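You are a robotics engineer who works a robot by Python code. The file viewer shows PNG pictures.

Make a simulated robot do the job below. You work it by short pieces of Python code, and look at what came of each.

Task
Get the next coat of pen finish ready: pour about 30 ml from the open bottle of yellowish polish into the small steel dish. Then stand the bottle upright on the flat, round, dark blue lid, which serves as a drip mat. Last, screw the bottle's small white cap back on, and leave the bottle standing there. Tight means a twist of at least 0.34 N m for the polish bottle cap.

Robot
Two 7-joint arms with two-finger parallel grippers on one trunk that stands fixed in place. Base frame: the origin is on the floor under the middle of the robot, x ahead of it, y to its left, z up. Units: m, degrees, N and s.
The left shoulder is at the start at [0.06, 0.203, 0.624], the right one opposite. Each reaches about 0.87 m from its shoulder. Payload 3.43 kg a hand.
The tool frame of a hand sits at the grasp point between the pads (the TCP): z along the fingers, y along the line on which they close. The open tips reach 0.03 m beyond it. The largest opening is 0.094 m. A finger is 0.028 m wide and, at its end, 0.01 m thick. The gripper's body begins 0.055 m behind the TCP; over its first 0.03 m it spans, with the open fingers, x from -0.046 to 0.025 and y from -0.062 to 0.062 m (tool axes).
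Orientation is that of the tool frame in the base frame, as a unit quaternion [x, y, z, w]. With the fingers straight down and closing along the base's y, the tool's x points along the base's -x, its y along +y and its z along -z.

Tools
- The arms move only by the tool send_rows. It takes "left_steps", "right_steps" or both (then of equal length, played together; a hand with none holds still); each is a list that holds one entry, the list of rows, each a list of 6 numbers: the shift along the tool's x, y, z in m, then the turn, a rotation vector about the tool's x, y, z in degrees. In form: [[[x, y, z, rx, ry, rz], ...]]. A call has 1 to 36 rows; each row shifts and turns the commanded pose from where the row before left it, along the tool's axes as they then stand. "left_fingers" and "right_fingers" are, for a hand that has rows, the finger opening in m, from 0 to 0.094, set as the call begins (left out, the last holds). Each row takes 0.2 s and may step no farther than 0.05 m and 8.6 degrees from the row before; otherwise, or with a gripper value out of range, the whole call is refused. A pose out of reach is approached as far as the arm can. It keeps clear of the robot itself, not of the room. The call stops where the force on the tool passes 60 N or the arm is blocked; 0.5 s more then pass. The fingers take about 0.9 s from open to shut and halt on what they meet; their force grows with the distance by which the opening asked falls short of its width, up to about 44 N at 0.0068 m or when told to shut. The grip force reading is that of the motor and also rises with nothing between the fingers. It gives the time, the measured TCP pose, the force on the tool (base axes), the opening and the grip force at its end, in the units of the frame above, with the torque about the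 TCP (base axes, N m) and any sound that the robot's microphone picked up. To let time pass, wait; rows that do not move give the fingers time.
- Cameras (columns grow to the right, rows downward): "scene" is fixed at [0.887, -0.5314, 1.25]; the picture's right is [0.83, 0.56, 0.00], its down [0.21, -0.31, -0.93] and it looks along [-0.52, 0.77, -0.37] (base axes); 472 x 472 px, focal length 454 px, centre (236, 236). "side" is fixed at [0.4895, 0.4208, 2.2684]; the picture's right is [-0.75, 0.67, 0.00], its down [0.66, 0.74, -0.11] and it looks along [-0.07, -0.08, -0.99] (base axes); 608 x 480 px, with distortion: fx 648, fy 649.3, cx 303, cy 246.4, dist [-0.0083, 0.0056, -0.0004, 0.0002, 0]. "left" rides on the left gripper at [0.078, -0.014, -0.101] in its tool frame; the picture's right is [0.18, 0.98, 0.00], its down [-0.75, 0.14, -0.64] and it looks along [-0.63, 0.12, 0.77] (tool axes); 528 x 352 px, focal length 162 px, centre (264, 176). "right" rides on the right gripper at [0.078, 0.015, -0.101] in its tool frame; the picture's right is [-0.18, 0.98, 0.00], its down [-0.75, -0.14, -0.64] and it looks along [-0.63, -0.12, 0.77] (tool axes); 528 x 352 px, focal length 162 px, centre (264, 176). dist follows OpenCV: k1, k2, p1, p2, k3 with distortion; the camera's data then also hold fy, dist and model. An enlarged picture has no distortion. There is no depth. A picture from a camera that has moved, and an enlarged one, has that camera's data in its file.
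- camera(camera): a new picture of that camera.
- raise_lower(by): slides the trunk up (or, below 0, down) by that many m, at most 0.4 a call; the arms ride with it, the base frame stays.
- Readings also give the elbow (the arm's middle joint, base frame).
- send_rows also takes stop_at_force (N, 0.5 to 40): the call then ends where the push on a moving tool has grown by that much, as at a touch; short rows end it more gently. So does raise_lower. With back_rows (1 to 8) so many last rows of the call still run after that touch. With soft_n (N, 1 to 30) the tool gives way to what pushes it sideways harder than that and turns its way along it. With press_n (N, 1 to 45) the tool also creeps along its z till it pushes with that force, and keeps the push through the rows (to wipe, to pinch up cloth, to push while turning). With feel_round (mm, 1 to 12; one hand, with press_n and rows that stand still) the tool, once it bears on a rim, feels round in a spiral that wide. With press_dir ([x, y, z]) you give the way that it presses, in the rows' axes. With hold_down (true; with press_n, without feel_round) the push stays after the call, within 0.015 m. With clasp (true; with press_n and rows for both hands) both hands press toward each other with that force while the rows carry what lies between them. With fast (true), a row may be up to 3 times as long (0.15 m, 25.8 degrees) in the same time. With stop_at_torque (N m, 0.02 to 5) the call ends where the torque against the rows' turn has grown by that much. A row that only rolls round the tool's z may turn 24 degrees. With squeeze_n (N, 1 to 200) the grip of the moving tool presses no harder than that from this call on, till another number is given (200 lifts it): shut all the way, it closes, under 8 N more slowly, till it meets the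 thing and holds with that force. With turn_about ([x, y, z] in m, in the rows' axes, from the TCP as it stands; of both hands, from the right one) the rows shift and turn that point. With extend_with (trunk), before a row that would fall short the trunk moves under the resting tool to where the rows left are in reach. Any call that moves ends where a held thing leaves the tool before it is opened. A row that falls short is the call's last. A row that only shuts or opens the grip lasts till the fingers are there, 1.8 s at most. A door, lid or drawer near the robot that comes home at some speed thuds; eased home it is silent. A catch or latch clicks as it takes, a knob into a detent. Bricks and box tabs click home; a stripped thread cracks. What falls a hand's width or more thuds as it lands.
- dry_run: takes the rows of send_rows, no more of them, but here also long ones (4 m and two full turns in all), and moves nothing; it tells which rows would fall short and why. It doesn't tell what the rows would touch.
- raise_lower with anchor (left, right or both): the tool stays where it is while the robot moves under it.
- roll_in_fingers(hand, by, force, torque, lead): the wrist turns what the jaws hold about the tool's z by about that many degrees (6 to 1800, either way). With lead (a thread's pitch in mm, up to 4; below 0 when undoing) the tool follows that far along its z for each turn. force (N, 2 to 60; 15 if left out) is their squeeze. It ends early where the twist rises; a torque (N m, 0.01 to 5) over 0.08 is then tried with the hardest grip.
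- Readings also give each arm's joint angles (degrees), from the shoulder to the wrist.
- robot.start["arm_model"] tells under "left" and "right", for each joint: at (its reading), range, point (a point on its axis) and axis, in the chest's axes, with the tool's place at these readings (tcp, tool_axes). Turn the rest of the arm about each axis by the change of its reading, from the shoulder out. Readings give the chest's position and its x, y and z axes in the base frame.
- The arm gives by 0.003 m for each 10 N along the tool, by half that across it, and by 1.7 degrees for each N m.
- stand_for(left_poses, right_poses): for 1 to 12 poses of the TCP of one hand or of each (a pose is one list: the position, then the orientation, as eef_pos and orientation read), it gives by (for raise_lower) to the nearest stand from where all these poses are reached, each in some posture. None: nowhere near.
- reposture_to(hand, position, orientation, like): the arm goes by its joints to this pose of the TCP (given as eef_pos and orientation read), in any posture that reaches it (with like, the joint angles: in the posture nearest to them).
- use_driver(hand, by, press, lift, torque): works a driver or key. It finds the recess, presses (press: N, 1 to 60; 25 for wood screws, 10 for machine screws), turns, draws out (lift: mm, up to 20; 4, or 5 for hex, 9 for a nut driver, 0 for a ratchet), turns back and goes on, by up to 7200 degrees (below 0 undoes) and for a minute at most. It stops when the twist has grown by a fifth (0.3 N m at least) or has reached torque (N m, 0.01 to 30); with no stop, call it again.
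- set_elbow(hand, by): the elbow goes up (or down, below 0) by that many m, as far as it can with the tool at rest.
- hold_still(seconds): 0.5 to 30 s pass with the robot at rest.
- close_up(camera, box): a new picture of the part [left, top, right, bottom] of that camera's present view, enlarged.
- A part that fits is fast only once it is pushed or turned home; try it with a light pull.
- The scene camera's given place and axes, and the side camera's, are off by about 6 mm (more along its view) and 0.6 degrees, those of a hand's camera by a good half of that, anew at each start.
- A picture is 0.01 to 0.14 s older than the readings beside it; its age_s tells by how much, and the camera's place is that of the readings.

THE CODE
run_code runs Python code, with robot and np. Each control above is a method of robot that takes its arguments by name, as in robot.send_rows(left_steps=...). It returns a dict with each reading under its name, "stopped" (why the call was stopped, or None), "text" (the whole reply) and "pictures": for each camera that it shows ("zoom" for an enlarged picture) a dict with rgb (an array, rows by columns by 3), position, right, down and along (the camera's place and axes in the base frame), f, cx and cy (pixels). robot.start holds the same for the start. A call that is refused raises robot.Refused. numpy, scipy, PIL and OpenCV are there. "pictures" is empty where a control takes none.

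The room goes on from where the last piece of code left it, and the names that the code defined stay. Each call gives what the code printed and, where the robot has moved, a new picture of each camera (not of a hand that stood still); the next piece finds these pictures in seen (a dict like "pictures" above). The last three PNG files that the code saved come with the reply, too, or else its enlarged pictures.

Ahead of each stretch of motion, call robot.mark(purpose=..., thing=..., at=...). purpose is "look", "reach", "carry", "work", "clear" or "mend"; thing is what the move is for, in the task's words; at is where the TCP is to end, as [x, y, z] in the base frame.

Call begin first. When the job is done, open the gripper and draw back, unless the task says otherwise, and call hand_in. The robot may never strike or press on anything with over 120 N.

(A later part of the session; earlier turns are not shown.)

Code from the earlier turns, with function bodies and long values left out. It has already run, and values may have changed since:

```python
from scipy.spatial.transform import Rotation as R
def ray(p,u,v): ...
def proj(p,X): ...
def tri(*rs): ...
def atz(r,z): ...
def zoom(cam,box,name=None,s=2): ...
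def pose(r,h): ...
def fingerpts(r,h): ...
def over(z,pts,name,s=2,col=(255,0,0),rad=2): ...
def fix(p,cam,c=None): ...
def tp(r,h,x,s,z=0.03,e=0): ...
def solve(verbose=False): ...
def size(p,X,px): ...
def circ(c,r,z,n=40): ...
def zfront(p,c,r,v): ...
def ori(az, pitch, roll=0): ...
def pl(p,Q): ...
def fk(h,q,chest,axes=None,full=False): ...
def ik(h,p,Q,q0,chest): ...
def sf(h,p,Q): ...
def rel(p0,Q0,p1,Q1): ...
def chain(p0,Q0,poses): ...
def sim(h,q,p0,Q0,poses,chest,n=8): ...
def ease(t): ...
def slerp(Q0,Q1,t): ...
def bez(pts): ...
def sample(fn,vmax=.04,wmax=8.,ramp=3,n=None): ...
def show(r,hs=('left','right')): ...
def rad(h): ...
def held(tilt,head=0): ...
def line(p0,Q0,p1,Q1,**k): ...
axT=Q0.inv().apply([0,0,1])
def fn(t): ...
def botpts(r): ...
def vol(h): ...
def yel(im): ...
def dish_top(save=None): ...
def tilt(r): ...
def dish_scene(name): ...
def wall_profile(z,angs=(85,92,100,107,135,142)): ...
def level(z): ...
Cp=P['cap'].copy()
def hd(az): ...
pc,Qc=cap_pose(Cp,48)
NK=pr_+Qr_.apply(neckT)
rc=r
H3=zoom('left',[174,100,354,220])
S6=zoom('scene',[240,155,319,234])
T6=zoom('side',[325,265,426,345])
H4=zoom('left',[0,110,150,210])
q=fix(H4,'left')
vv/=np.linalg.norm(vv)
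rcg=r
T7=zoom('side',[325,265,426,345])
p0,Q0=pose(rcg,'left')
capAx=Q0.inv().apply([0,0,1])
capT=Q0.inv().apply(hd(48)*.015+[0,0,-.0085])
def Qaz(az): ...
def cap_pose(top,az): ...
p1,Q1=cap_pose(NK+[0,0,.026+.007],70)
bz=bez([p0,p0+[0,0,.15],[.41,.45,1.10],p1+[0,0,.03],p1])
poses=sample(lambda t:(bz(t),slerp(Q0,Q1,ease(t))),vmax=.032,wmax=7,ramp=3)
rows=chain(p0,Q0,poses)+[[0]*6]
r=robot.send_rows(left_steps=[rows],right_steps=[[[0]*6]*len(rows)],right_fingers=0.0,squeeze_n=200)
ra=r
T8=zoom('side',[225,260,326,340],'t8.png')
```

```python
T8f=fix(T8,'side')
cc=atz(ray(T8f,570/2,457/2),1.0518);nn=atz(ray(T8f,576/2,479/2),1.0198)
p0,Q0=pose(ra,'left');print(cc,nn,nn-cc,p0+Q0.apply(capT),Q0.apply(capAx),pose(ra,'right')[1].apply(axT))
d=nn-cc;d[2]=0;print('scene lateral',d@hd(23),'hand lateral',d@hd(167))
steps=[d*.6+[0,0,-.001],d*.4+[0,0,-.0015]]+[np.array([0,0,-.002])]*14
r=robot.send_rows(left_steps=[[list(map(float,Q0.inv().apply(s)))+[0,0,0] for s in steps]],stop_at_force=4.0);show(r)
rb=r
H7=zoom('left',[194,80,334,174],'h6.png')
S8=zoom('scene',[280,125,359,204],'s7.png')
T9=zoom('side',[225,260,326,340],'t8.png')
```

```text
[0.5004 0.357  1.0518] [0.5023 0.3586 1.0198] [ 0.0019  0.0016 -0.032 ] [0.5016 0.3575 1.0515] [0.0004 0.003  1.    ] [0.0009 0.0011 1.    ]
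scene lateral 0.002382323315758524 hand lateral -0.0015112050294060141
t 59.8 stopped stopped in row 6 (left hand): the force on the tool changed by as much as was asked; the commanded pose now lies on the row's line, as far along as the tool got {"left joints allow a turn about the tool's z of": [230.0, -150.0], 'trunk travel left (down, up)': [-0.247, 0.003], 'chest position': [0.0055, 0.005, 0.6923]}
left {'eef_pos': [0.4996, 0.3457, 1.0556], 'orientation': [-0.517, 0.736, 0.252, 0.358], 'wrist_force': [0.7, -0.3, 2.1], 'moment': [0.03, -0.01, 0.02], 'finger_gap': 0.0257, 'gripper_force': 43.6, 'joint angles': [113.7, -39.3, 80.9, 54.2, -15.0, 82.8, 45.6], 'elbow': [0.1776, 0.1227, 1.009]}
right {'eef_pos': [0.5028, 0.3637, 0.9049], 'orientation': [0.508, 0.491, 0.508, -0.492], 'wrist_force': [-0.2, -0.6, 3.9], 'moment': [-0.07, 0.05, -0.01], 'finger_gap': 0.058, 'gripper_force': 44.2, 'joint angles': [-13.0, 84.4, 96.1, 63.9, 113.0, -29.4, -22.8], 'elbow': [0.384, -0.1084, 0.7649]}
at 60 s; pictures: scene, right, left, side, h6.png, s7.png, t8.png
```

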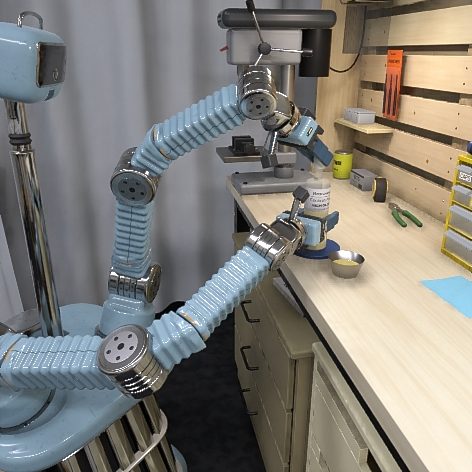

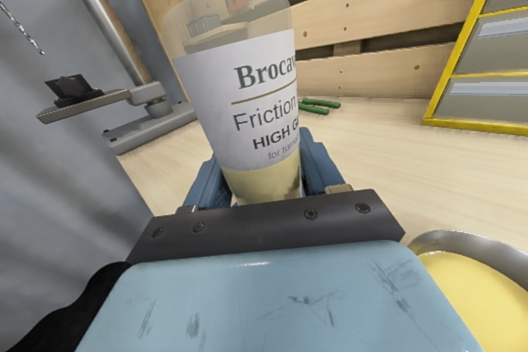

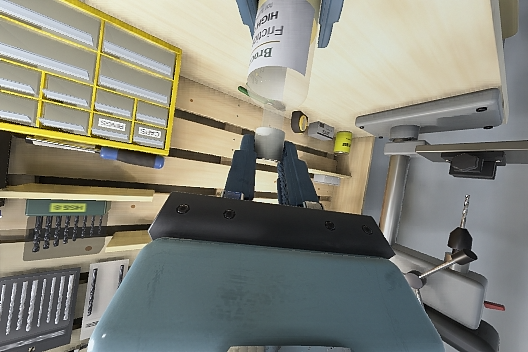

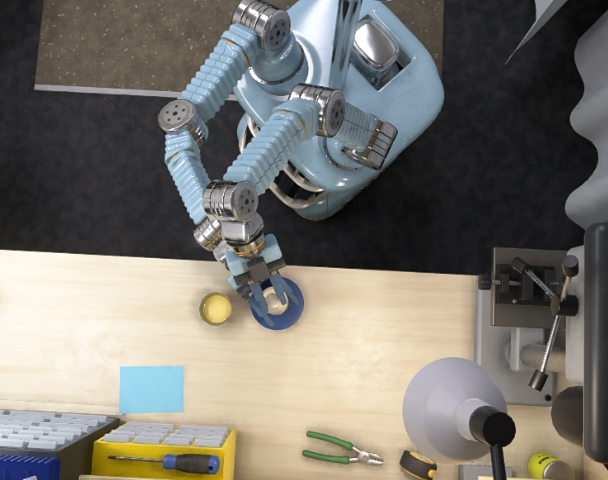

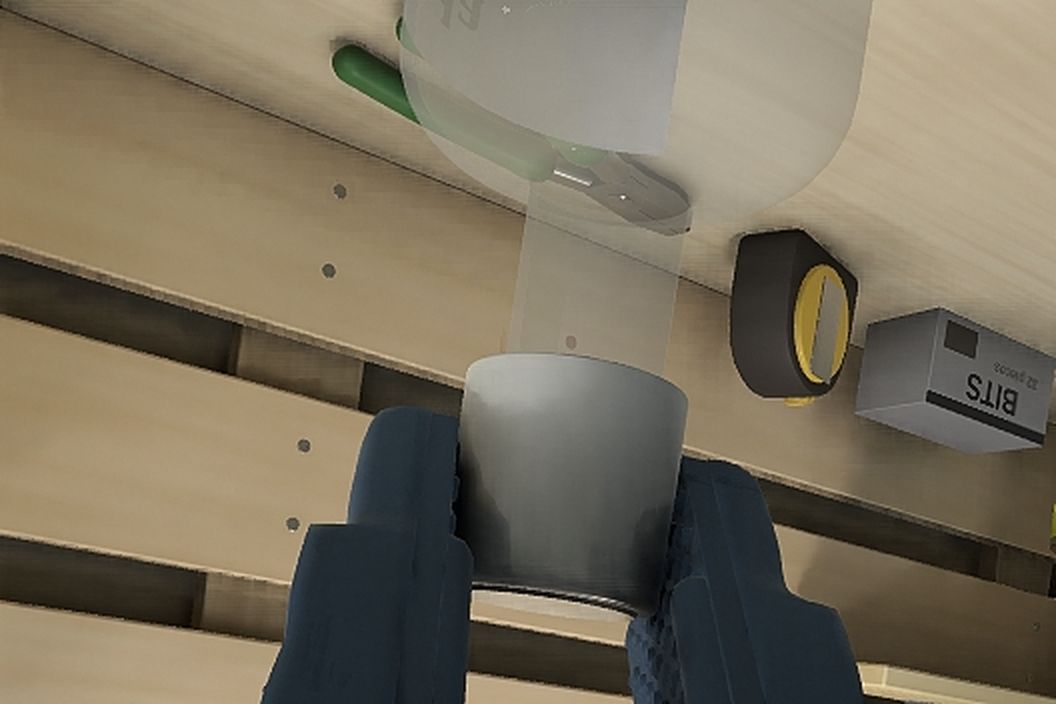

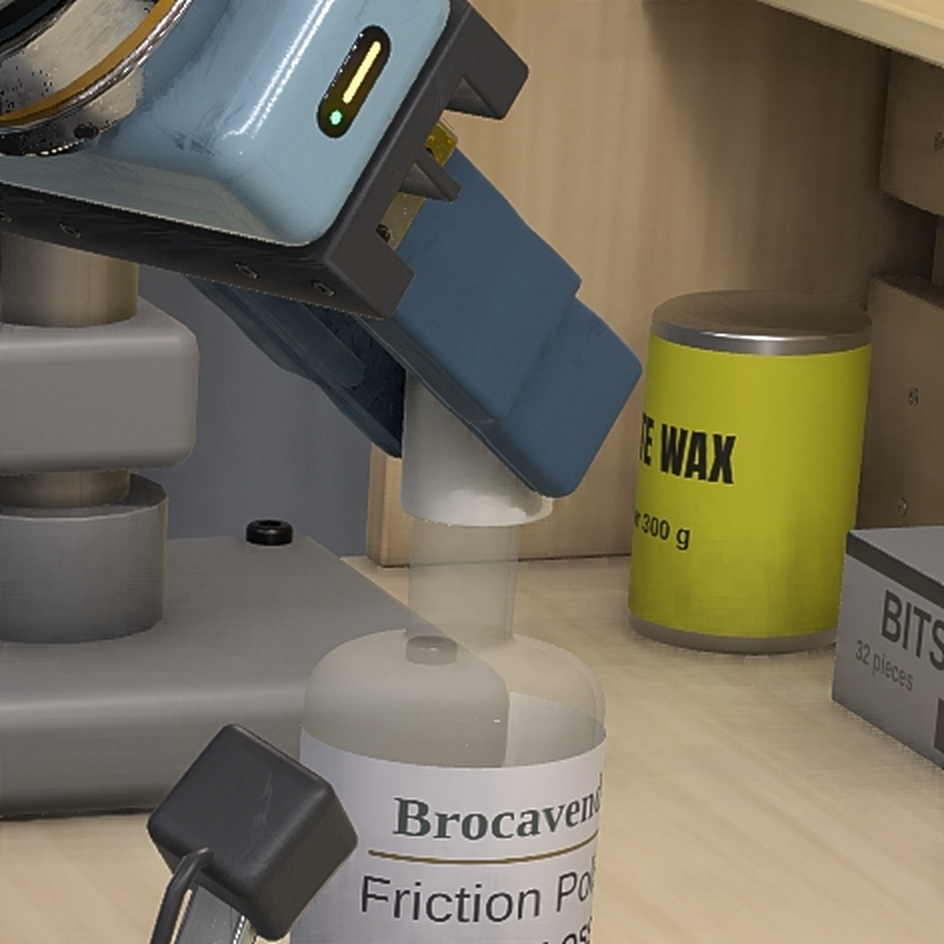

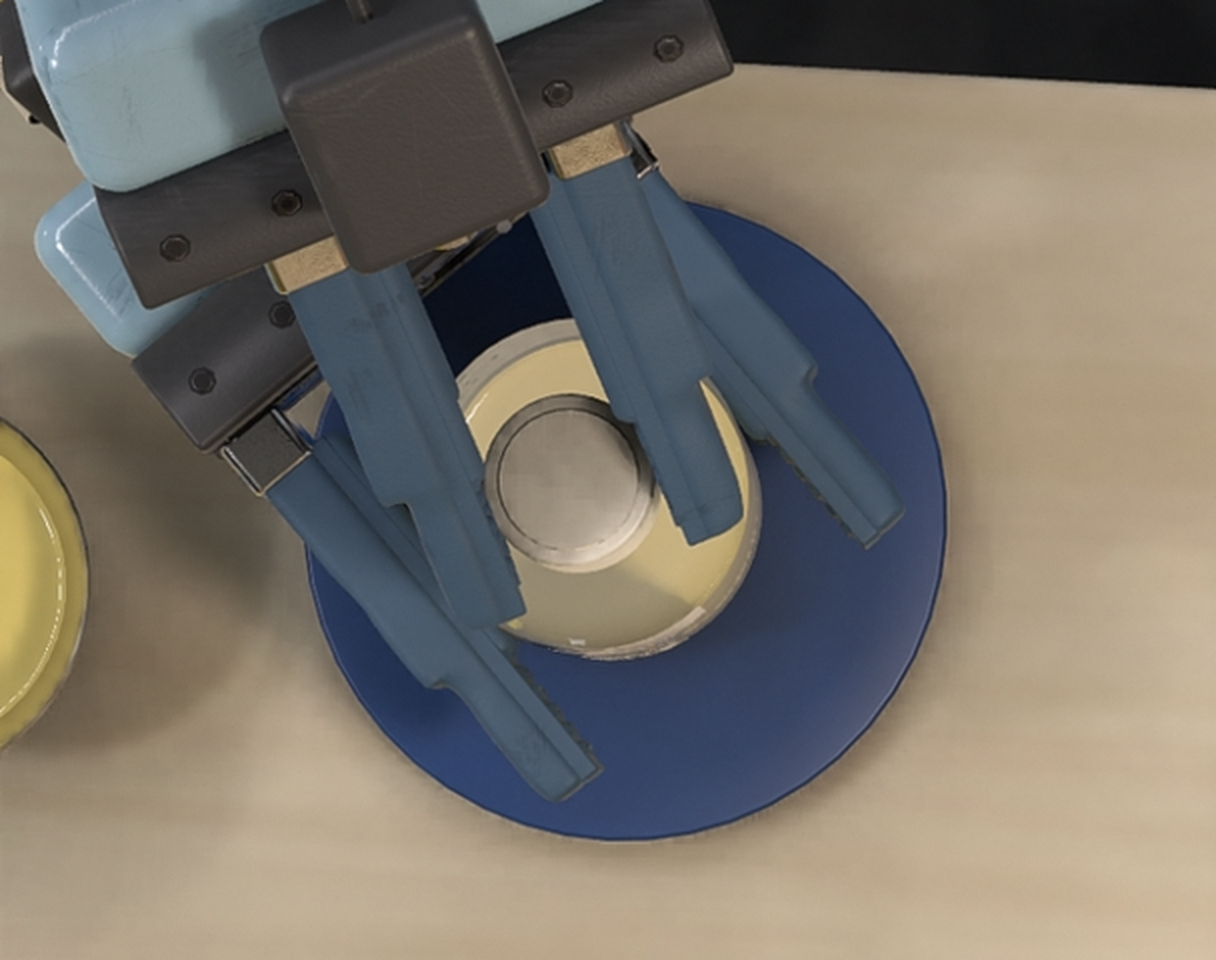

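```python
p0,Q0=pose(rb,'left')
e=np.array([-.0011,-.0014,0])
steps=[e*.6+[0,0,.0008],e*.4,np.array([0,0,-.0005]),np.array([0,0,-.001])]+[np.array([0,0,-.002])]*11
r=robot.send_rows(left_steps=[[list(map(float,Q0.inv().apply(s)))+[0,0,0] for s in steps]],stop_at_force=4.0);show(r)
rb=r
def look():
    global H7,S8,T9
    H7=zoom('left',[194,80,334,174],'h6.png')
    S8=zoom('scene',[280,125,359,204],'s7.png')
    T9=zoom('side',[225,260,326,340],'t8.png')
look()
```

```text
t 63.4 stopped stopped in row 15 (left hand): the force on the tool changed by as much as was asked; the commanded pose now lies on the row's line, as far along as the tool got {"left joints allow a turn about the tool's z of": [240.0, -150.0], 'trunk travel left (down, up)': [-0.247, 0.003], 'chest position': [0.0056, 0.0051, 0.6922]}
left {'eef_pos': [0.4971, 0.3433, 1.0362], 'orientation': [-0.518, 0.736, 0.25, 0.356], 'wrist_force': [-0.2, -0.3, -0.1], 'moment': [-0.14, -0.01, -0.01], 'finger_gap': 0.0257, 'gripper_force': 43.8, 'joint angles': [109.9, -40.0, 78.9, 61.0, -15.3, 79.1, 47.6], 'elbow': [0.1662, 0.1176, 1.0087]}
right {'eef_pos': [0.5027, 0.3639, 0.905], 'orientation': [0.508, 0.49, 0.509, -0.493], 'wrist_force': [-0.2, -0.5, 3.9], 'moment': [0.03, 0.02, 0.0], 'finger_gap': 0.058, 'gripper_force': 43.8, 'joint angles': [-13.0, 84.5, 96.1, 64.0, 113.0, -29.2, -22.8], 'elbow': [0.384, -0.1084, 0.7649]}
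at 63 s; pictures: scene, right, left, side, h6.png, s7.png, t8.png
```

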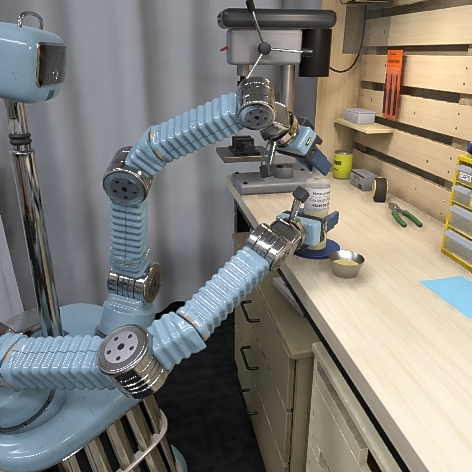

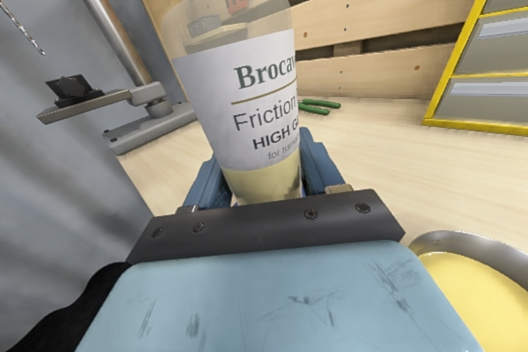

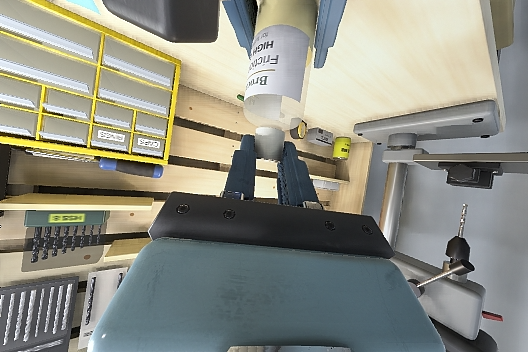

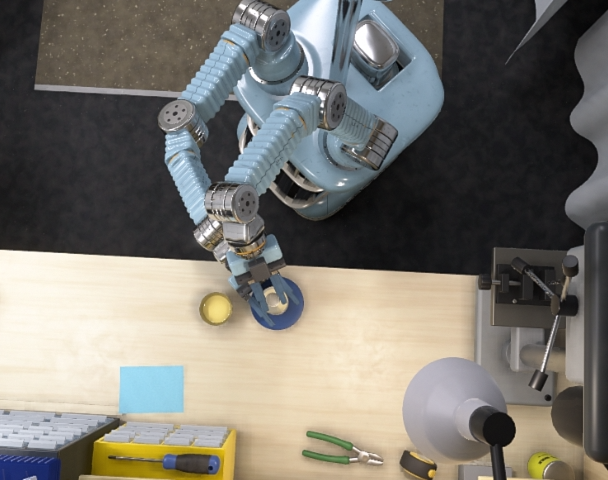

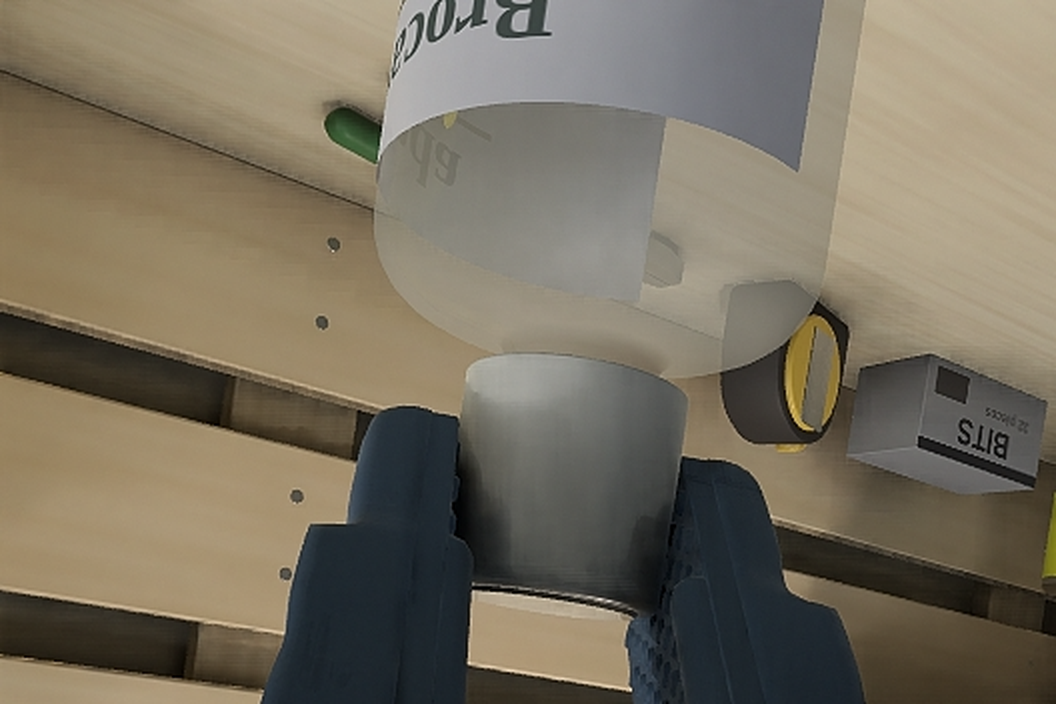

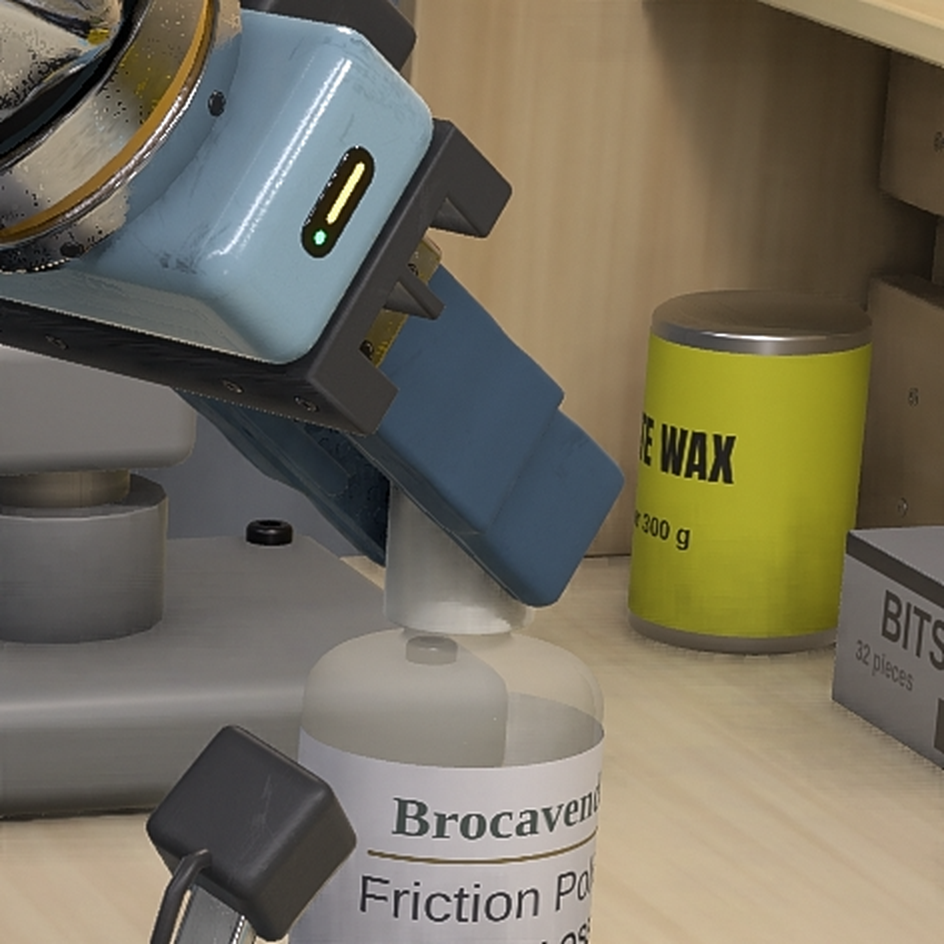

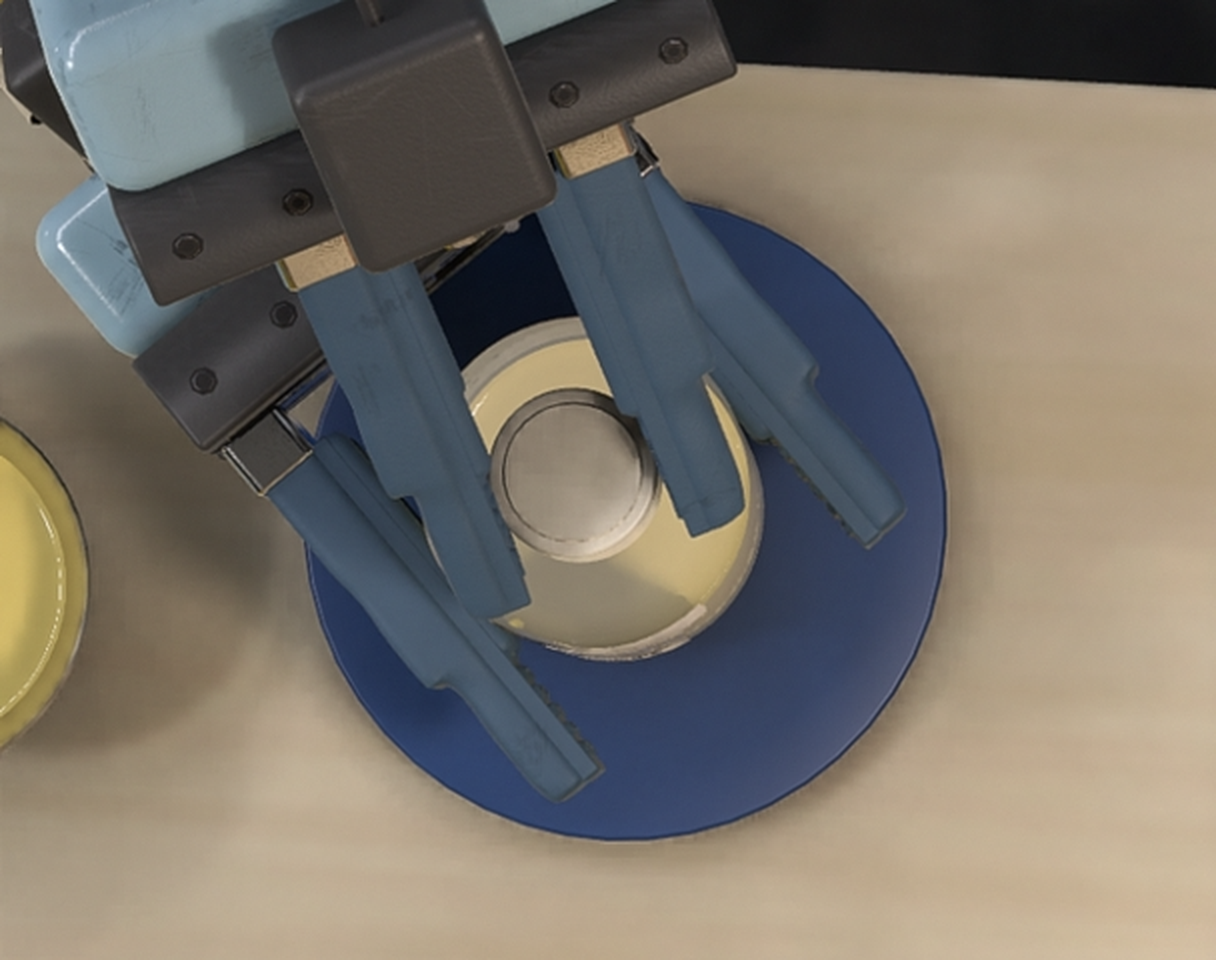

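```python
def turn_rows(Q,total,step,ramp=2):
    up=Q.inv().apply([0,0,1]);n=1
    wt=lambda n:np.array([min(1,(i+1)/(ramp+.5),(n-i)/(ramp+.5)) for i in range(n)])
    while wt(n).sum()*step<abs(total): n+=1
    return [[0,0,0]+list(map(float,up*a)) for a in wt(n)/wt(n).sum()*total]
def azim(Q): z=Q.apply([0,0,1]);return np.degrees(np.arctan2(z[1],z[0]))
def state(r):
    p,Q=pose(r,'left');c=p+Q.apply(capT);pr,Qr=pose(r,'right')
    tl=np.array(r['left_moment'])+np.cross(p-c,r['left_wrist_force']);tr=np.array(r['right_moment'])+np.cross(pr-c,r['right_wrist_force'])
    print('az',round(azim(Q),1),'cap top',c,'axis',Q.apply(capAx),'twist L/R',round(tl[2],3),round(tr[2],3),'right az',round(azim(Qr),1))
p0,Q0=pose(rb,'left');state(rb)
about=list(map(float,capT-capAx*.013))
rows=turn_rows(Q0,-115,5.5);print(len(rows))
robot.mark(purpose='work',thing='screw the small white cap on',at=[float(v) for v in cap_pose(NK+[0,0,.007],-45)[0]])
r=robot.send_rows(left_steps=[rows],turn_about=about,press_n=4,press_dir=list(map(float,Q0.inv().apply([0,0,-1]))),stop_at_torque=0.22);show(r);state(r)
look()
```

```text
az 70.2 cap top [0.5022 0.3573 1.0276] axis [-0.0002  0.0102  0.9999] twist L/R -0.011 0.001 right az 88.1
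23
t 68.6 stopped None {"left joints allow a turn about the tool's z of": [120.0, -230.0], 'trunk travel left (down, up)': [-0.247, 0.003], 'chest position': [0.0052, 0.0055, 0.6924]}
left {'eef_pos': [0.4908, 0.3688, 1.0356], 'orientation': [0.347, 0.832, -0.162, 0.402], 'wrist_force': [-0.4, 0.5, 6.7], 'moment': [0.01, 0.14, 0.05], 'finger_gap': 0.0257, 'gripper_force': 44.0, 'joint angles': [38.6, 7.4, 28.7, 50.1, 20.0, 91.2, -57.0], 'elbow': [0.1285, 0.3491, 0.9979]}
right {'eef_pos': [0.5018, 0.3645, 0.9057], 'orientation': [0.51, 0.492, 0.509, -0.489], 'wrist_force': [-0.3, -0.9, 3.1], 'moment': [-0.28, 0.01, -0.03], 'finger_gap': 0.058, 'gripper_force': 44.3, 'joint angles': [-12.9, 84.2, 95.9, 64.0, 112.9, -29.5, -22.5], 'elbow': [0.3823, -0.11, 0.7685]}
az -44.6 cap top [0.5014 0.3583 1.0269] axis [ 0.005  -0.0143  0.9999] twist L/R 0.049 -0.029 right az 87.8
at 69 s; pictures: scene, right, left, side, h6.png, s7.png, t8.png
```

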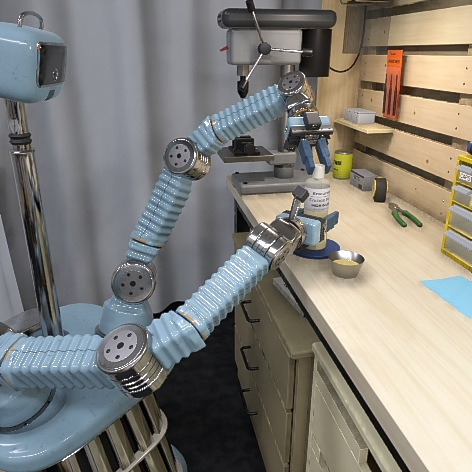

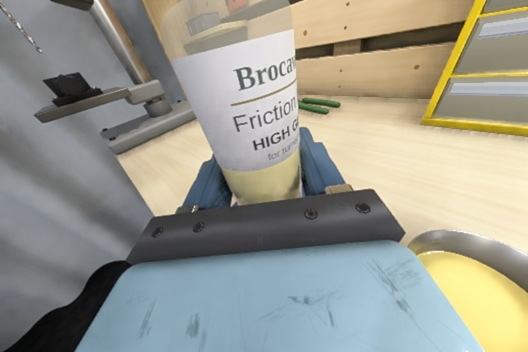

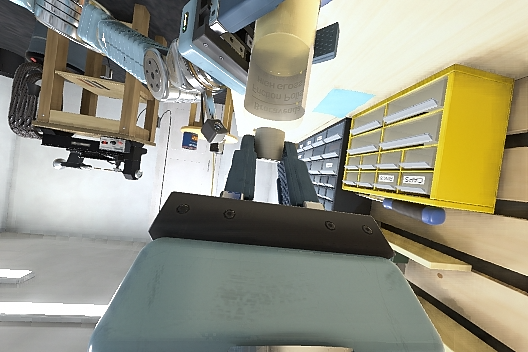

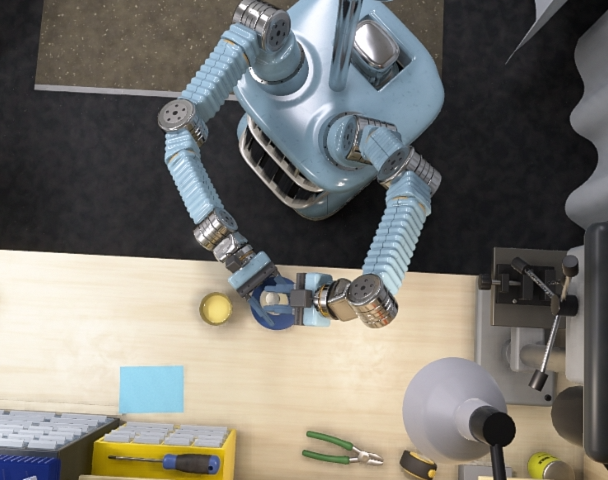

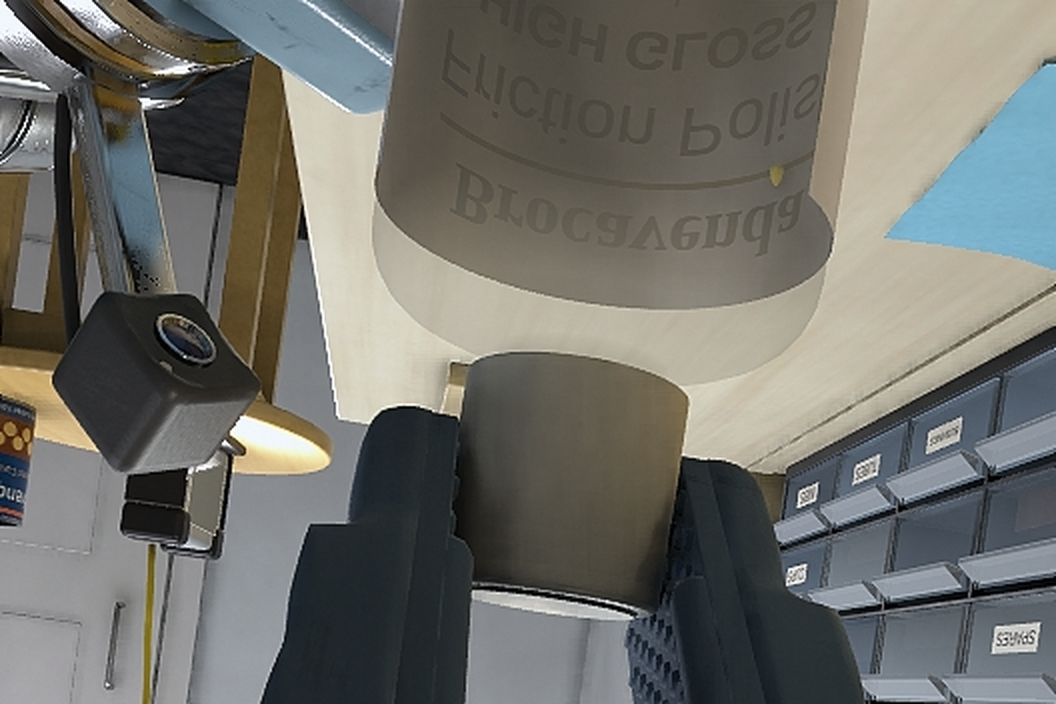

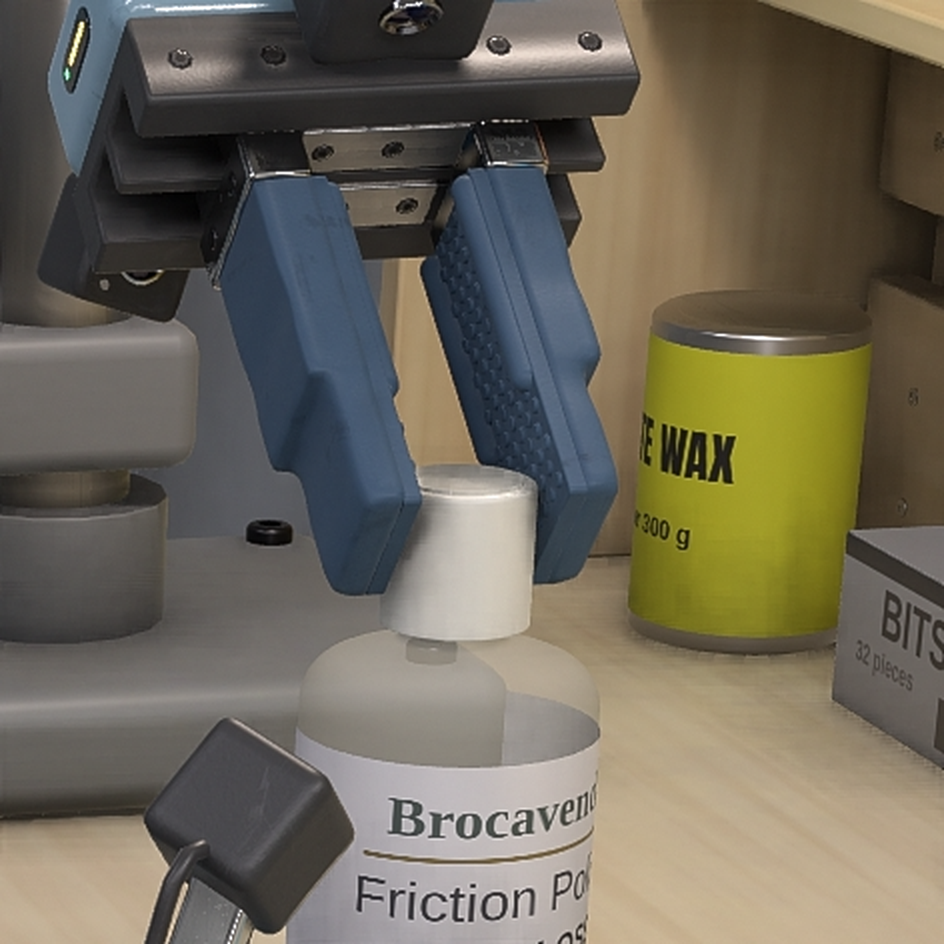

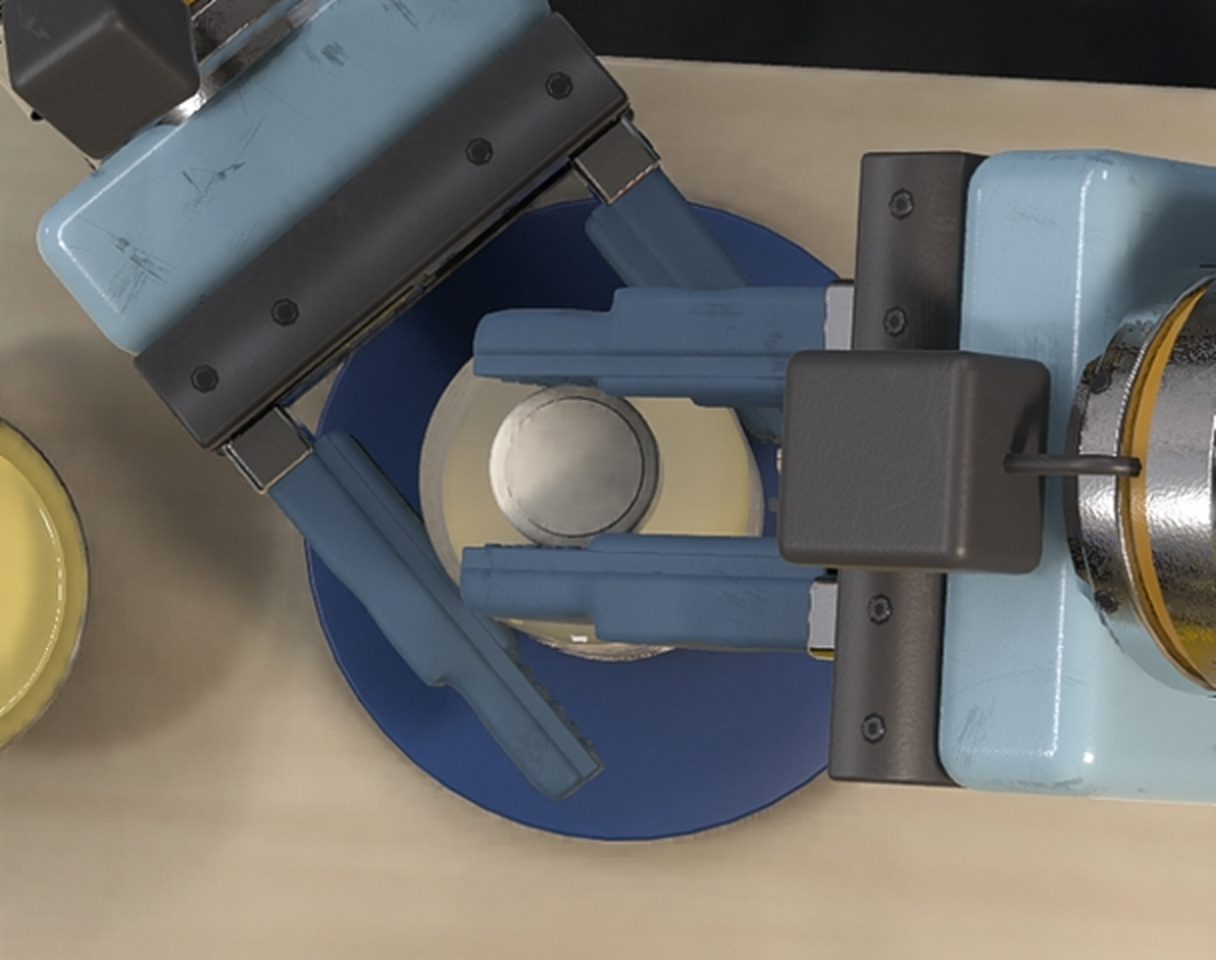

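```python
AX=np.array([.5024,.3586])
def regrip(r,ztop,az=70):
    p0,Q0=pose(r,'left');c0=p0+Q0.apply(capT);c1=np.array([*AX,ztop]);Q1=Qaz(az)
    def fn(t):
        Q=slerp(Q0,Q1,t);return c0+(c1-c0)*t-Q.apply(capT),Q
    robot.mark(purpose='work',thing='screw the small white cap on',at=[float(v) for v in fn(1)[0]])
    r=robot.send_rows(left_steps=[[[0]*6]+chain(p0,Q0,sample(fn,wmax=8.4,ramp=2))],left_fingers=0.042);state(r)
    assert r['stopped'] is None,r['stopped']
    p,Q=pose(r,'left');assert np.linalg.norm(p+Q.apply(capT)-c1)<.003,'off axis'
    r=robot.send_rows(left_steps=[[[0]*6]],left_fingers=0.0);state(r);print(r['left_finger_gap'],r['left_wrist_force'],r['left_moment'])
    return r
def stroke(r,total,step,tq):
    p0,Q0=pose(r,'left')
    robot.mark(purpose='work',thing='screw the small white cap on',at=[float(v) for v in cap_pose(p0+Q0.apply(capT),azim(Q0)+total)[0]])
    r=robot.send_rows(left_steps=[turn_rows(Q0,total,step)],turn_about=about,press_n=3,press_dir=list(map(float,Q0.inv().apply([0,0,-1]))),stop_at_torque=tq);show(r);state(r)
    return r
r=regrip(r,1.0265)
r=stroke(r,-115,5.0,0.2)
look()
```

```text
az 70.3 cap top [0.5034 0.3588 1.0249] axis [0.0036 0.0063 1.    ] twist L/R 0.023 -0.014 right az 88.1
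az 70.5 cap top [0.5015 0.3588 1.0235] axis [0.0035 0.0018 1.    ] twist L/R -0.015 -0.024 right az 88.1
0.026 [-0.4, 1.8, 0.2] [0.13, 0.0, 0.0]
t 80.9 stopped None {"left joints allow a turn about the tool's z of": [110.0, -230.0], 'trunk travel left (down, up)': [-0.247, 0.003], 'chest position': [0.0059, 0.0049, 0.6917]}
left {'eef_pos': [0.4911, 0.3679, 1.031], 'orientation': [0.348, 0.83, -0.163, 0.405], 'wrist_force': [0.5, -1.8, 2.1], 'moment': [0.04, 0.11, 0.04], 'finger_gap': 0.026, 'gripper_force': 43.9, 'joint angles': [33.7, 6.4, 21.0, 52.0, 23.0, 90.4, -59.0], 'elbow': [0.1257, 0.344, 0.9957]}
right {'eef_pos': [0.5012, 0.3647, 0.9052], 'orientation': [0.51, 0.493, 0.508, -0.489], 'wrist_force': [-0.6, 1.0, 3.9], 'moment': [-0.4, -0.02, -0.06], 'finger_gap': 0.058, 'gripper_force': 44.2, 'joint angles': [-13.1, 84.0, 95.8, 63.7, 112.9, -29.8, -22.6], 'elbow': [0.3839, -0.1079, 0.7654]}
az -44.7 cap top [0.5017 0.3573 1.0224] axis [-0.0013 -0.0107  0.9999] twist L/R 0.054 -0.056 right az 87.9
at 81 s; pictures: scene, right, left, side, h6.png, s7.png, t8.png
```

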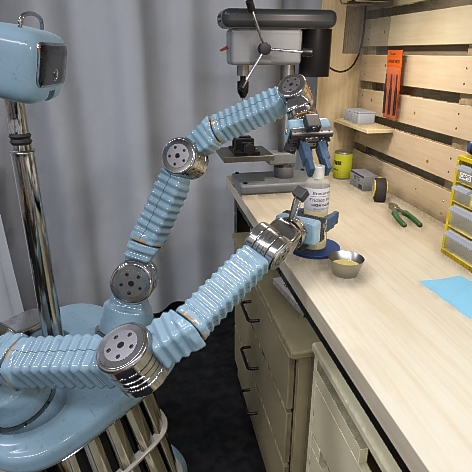

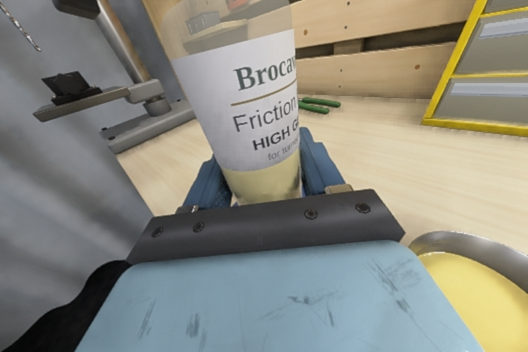

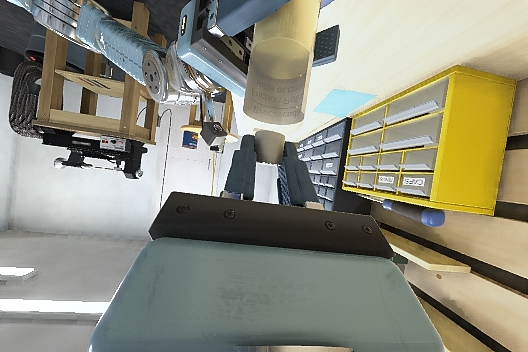

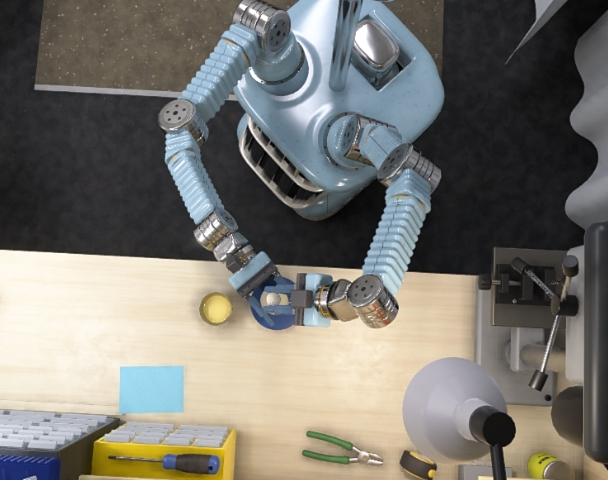

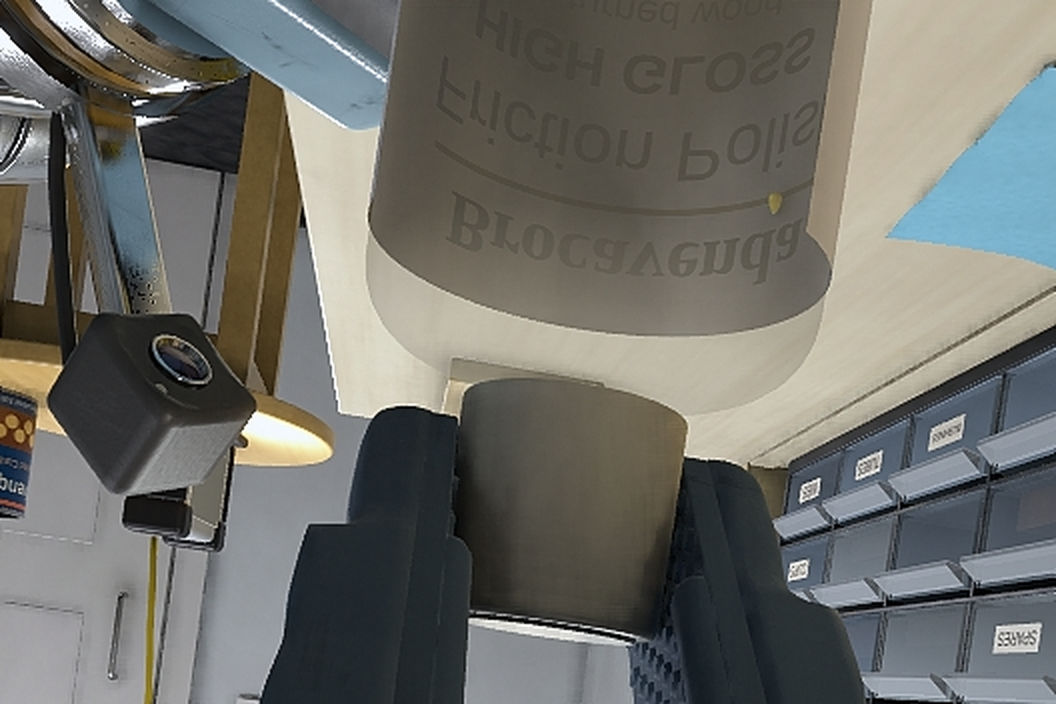

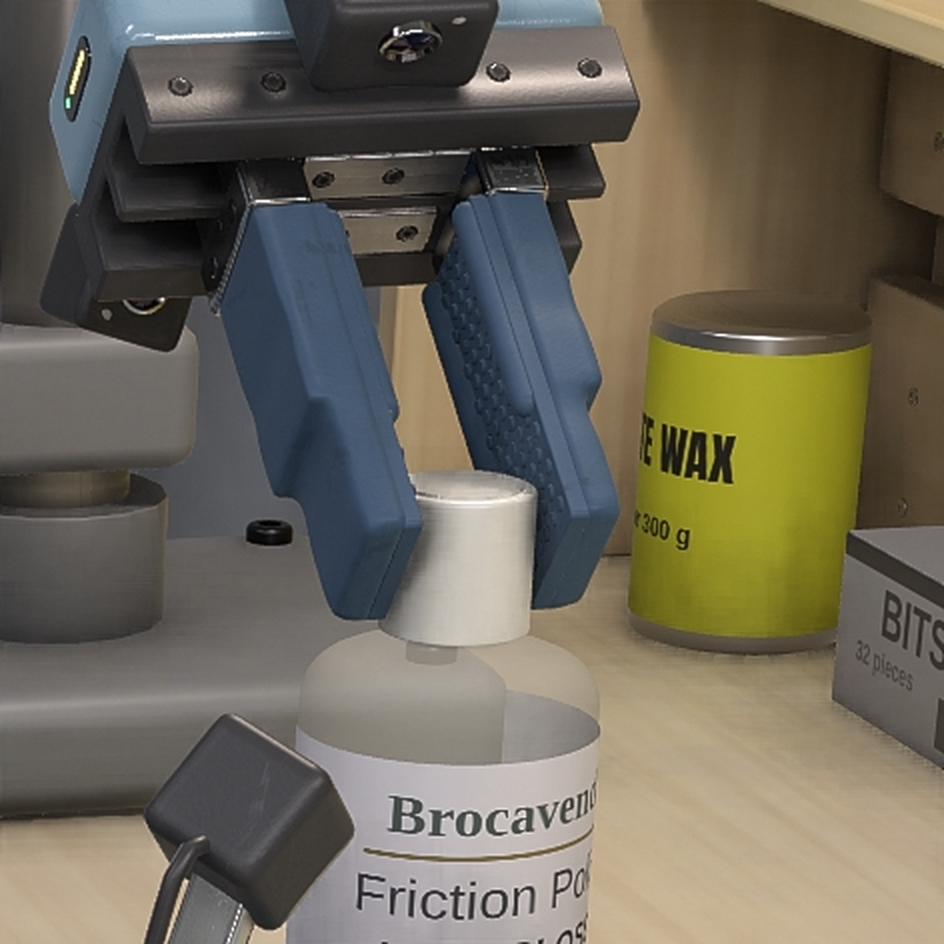

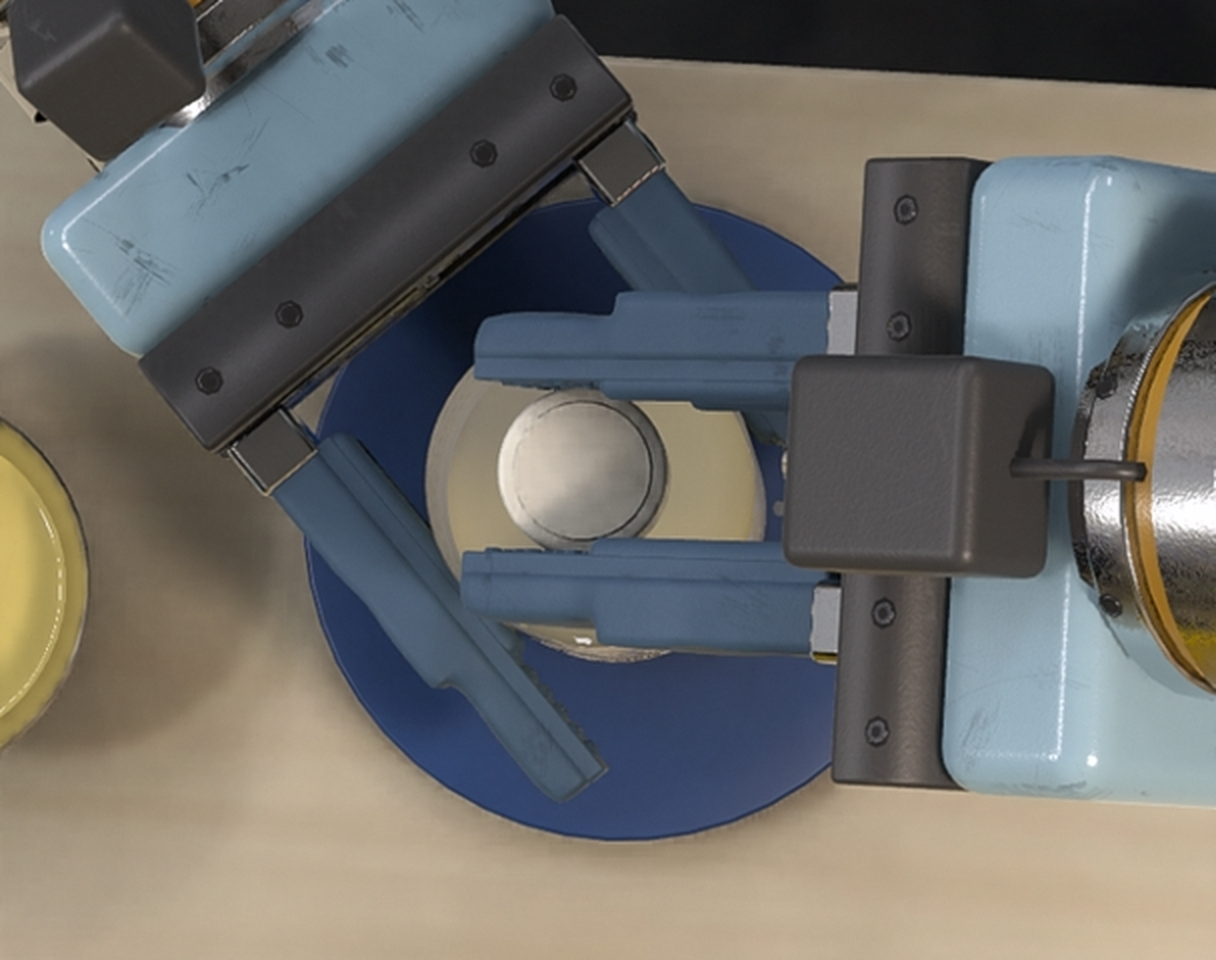

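```python
r=regrip(r,1.0265)
r=stroke(r,-115,3.5,0.2)
look()
```

```text
az 70.2 cap top [0.5029 0.3593 1.0249] axis [-0.0001  0.0069  1.    ] twist L/R 0.008 -0.005 right az 88.0
az 70.3 cap top [0.5024 0.3596 1.0248] axis [0.0008 0.0087 1.    ] twist L/R 0.011 -0.005 right az 87.9
0.0255 [-1.1, 0.7, 1.2] [-0.03, 0.02, 0.03]
t 88.5 stopped stopped in row 8 (left hand): the torque grew by the amount asked; the commanded pose is now the measured one {"left joints allow a turn about the tool's z of": [230.0, -180.0], 'trunk travel left (down, up)': [-0.247, 0.003], 'chest position': [0.0048, 0.0062, 0.6923]}
left {'eef_pos': [0.4938, 0.3491, 1.0332], 'orientation': [-0.374, 0.82, 0.179, 0.394], 'wrist_force': [-1.0, 0.1, 0.9], 'moment': [-0.01, 0.04, -0.15], 'finger_gap': 0.0255, 'gripper_force': 44.4, 'joint angles': [85.4, -14.5, 90.4, 73.8, -45.8, 74.1, 51.4], 'elbow': [0.0886, 0.2335, 1.0357]}
right {'eef_pos': [0.5015, 0.3647, 0.9051], 'orientation': [0.51, 0.492, 0.507, -0.491], 'wrist_force': [1.3, 0.6, 3.4], 'moment': [-0.07, 0.02, 0.18], 'finger_gap': 0.058, 'gripper_force': 43.3, 'joint angles': [-13.1, 84.2, 95.8, 63.8, 112.9, -29.6, -22.5], 'elbow': [0.3848, -0.11, 0.7642]}
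az 49.0 cap top [0.5036 0.3603 1.0245] axis [0.0066 0.0137 0.9999] twist L/R -0.162 0.173 right az 88.1
at 89 s; pictures: scene, right, left, side, h6.png, s7.png, t8.png
```

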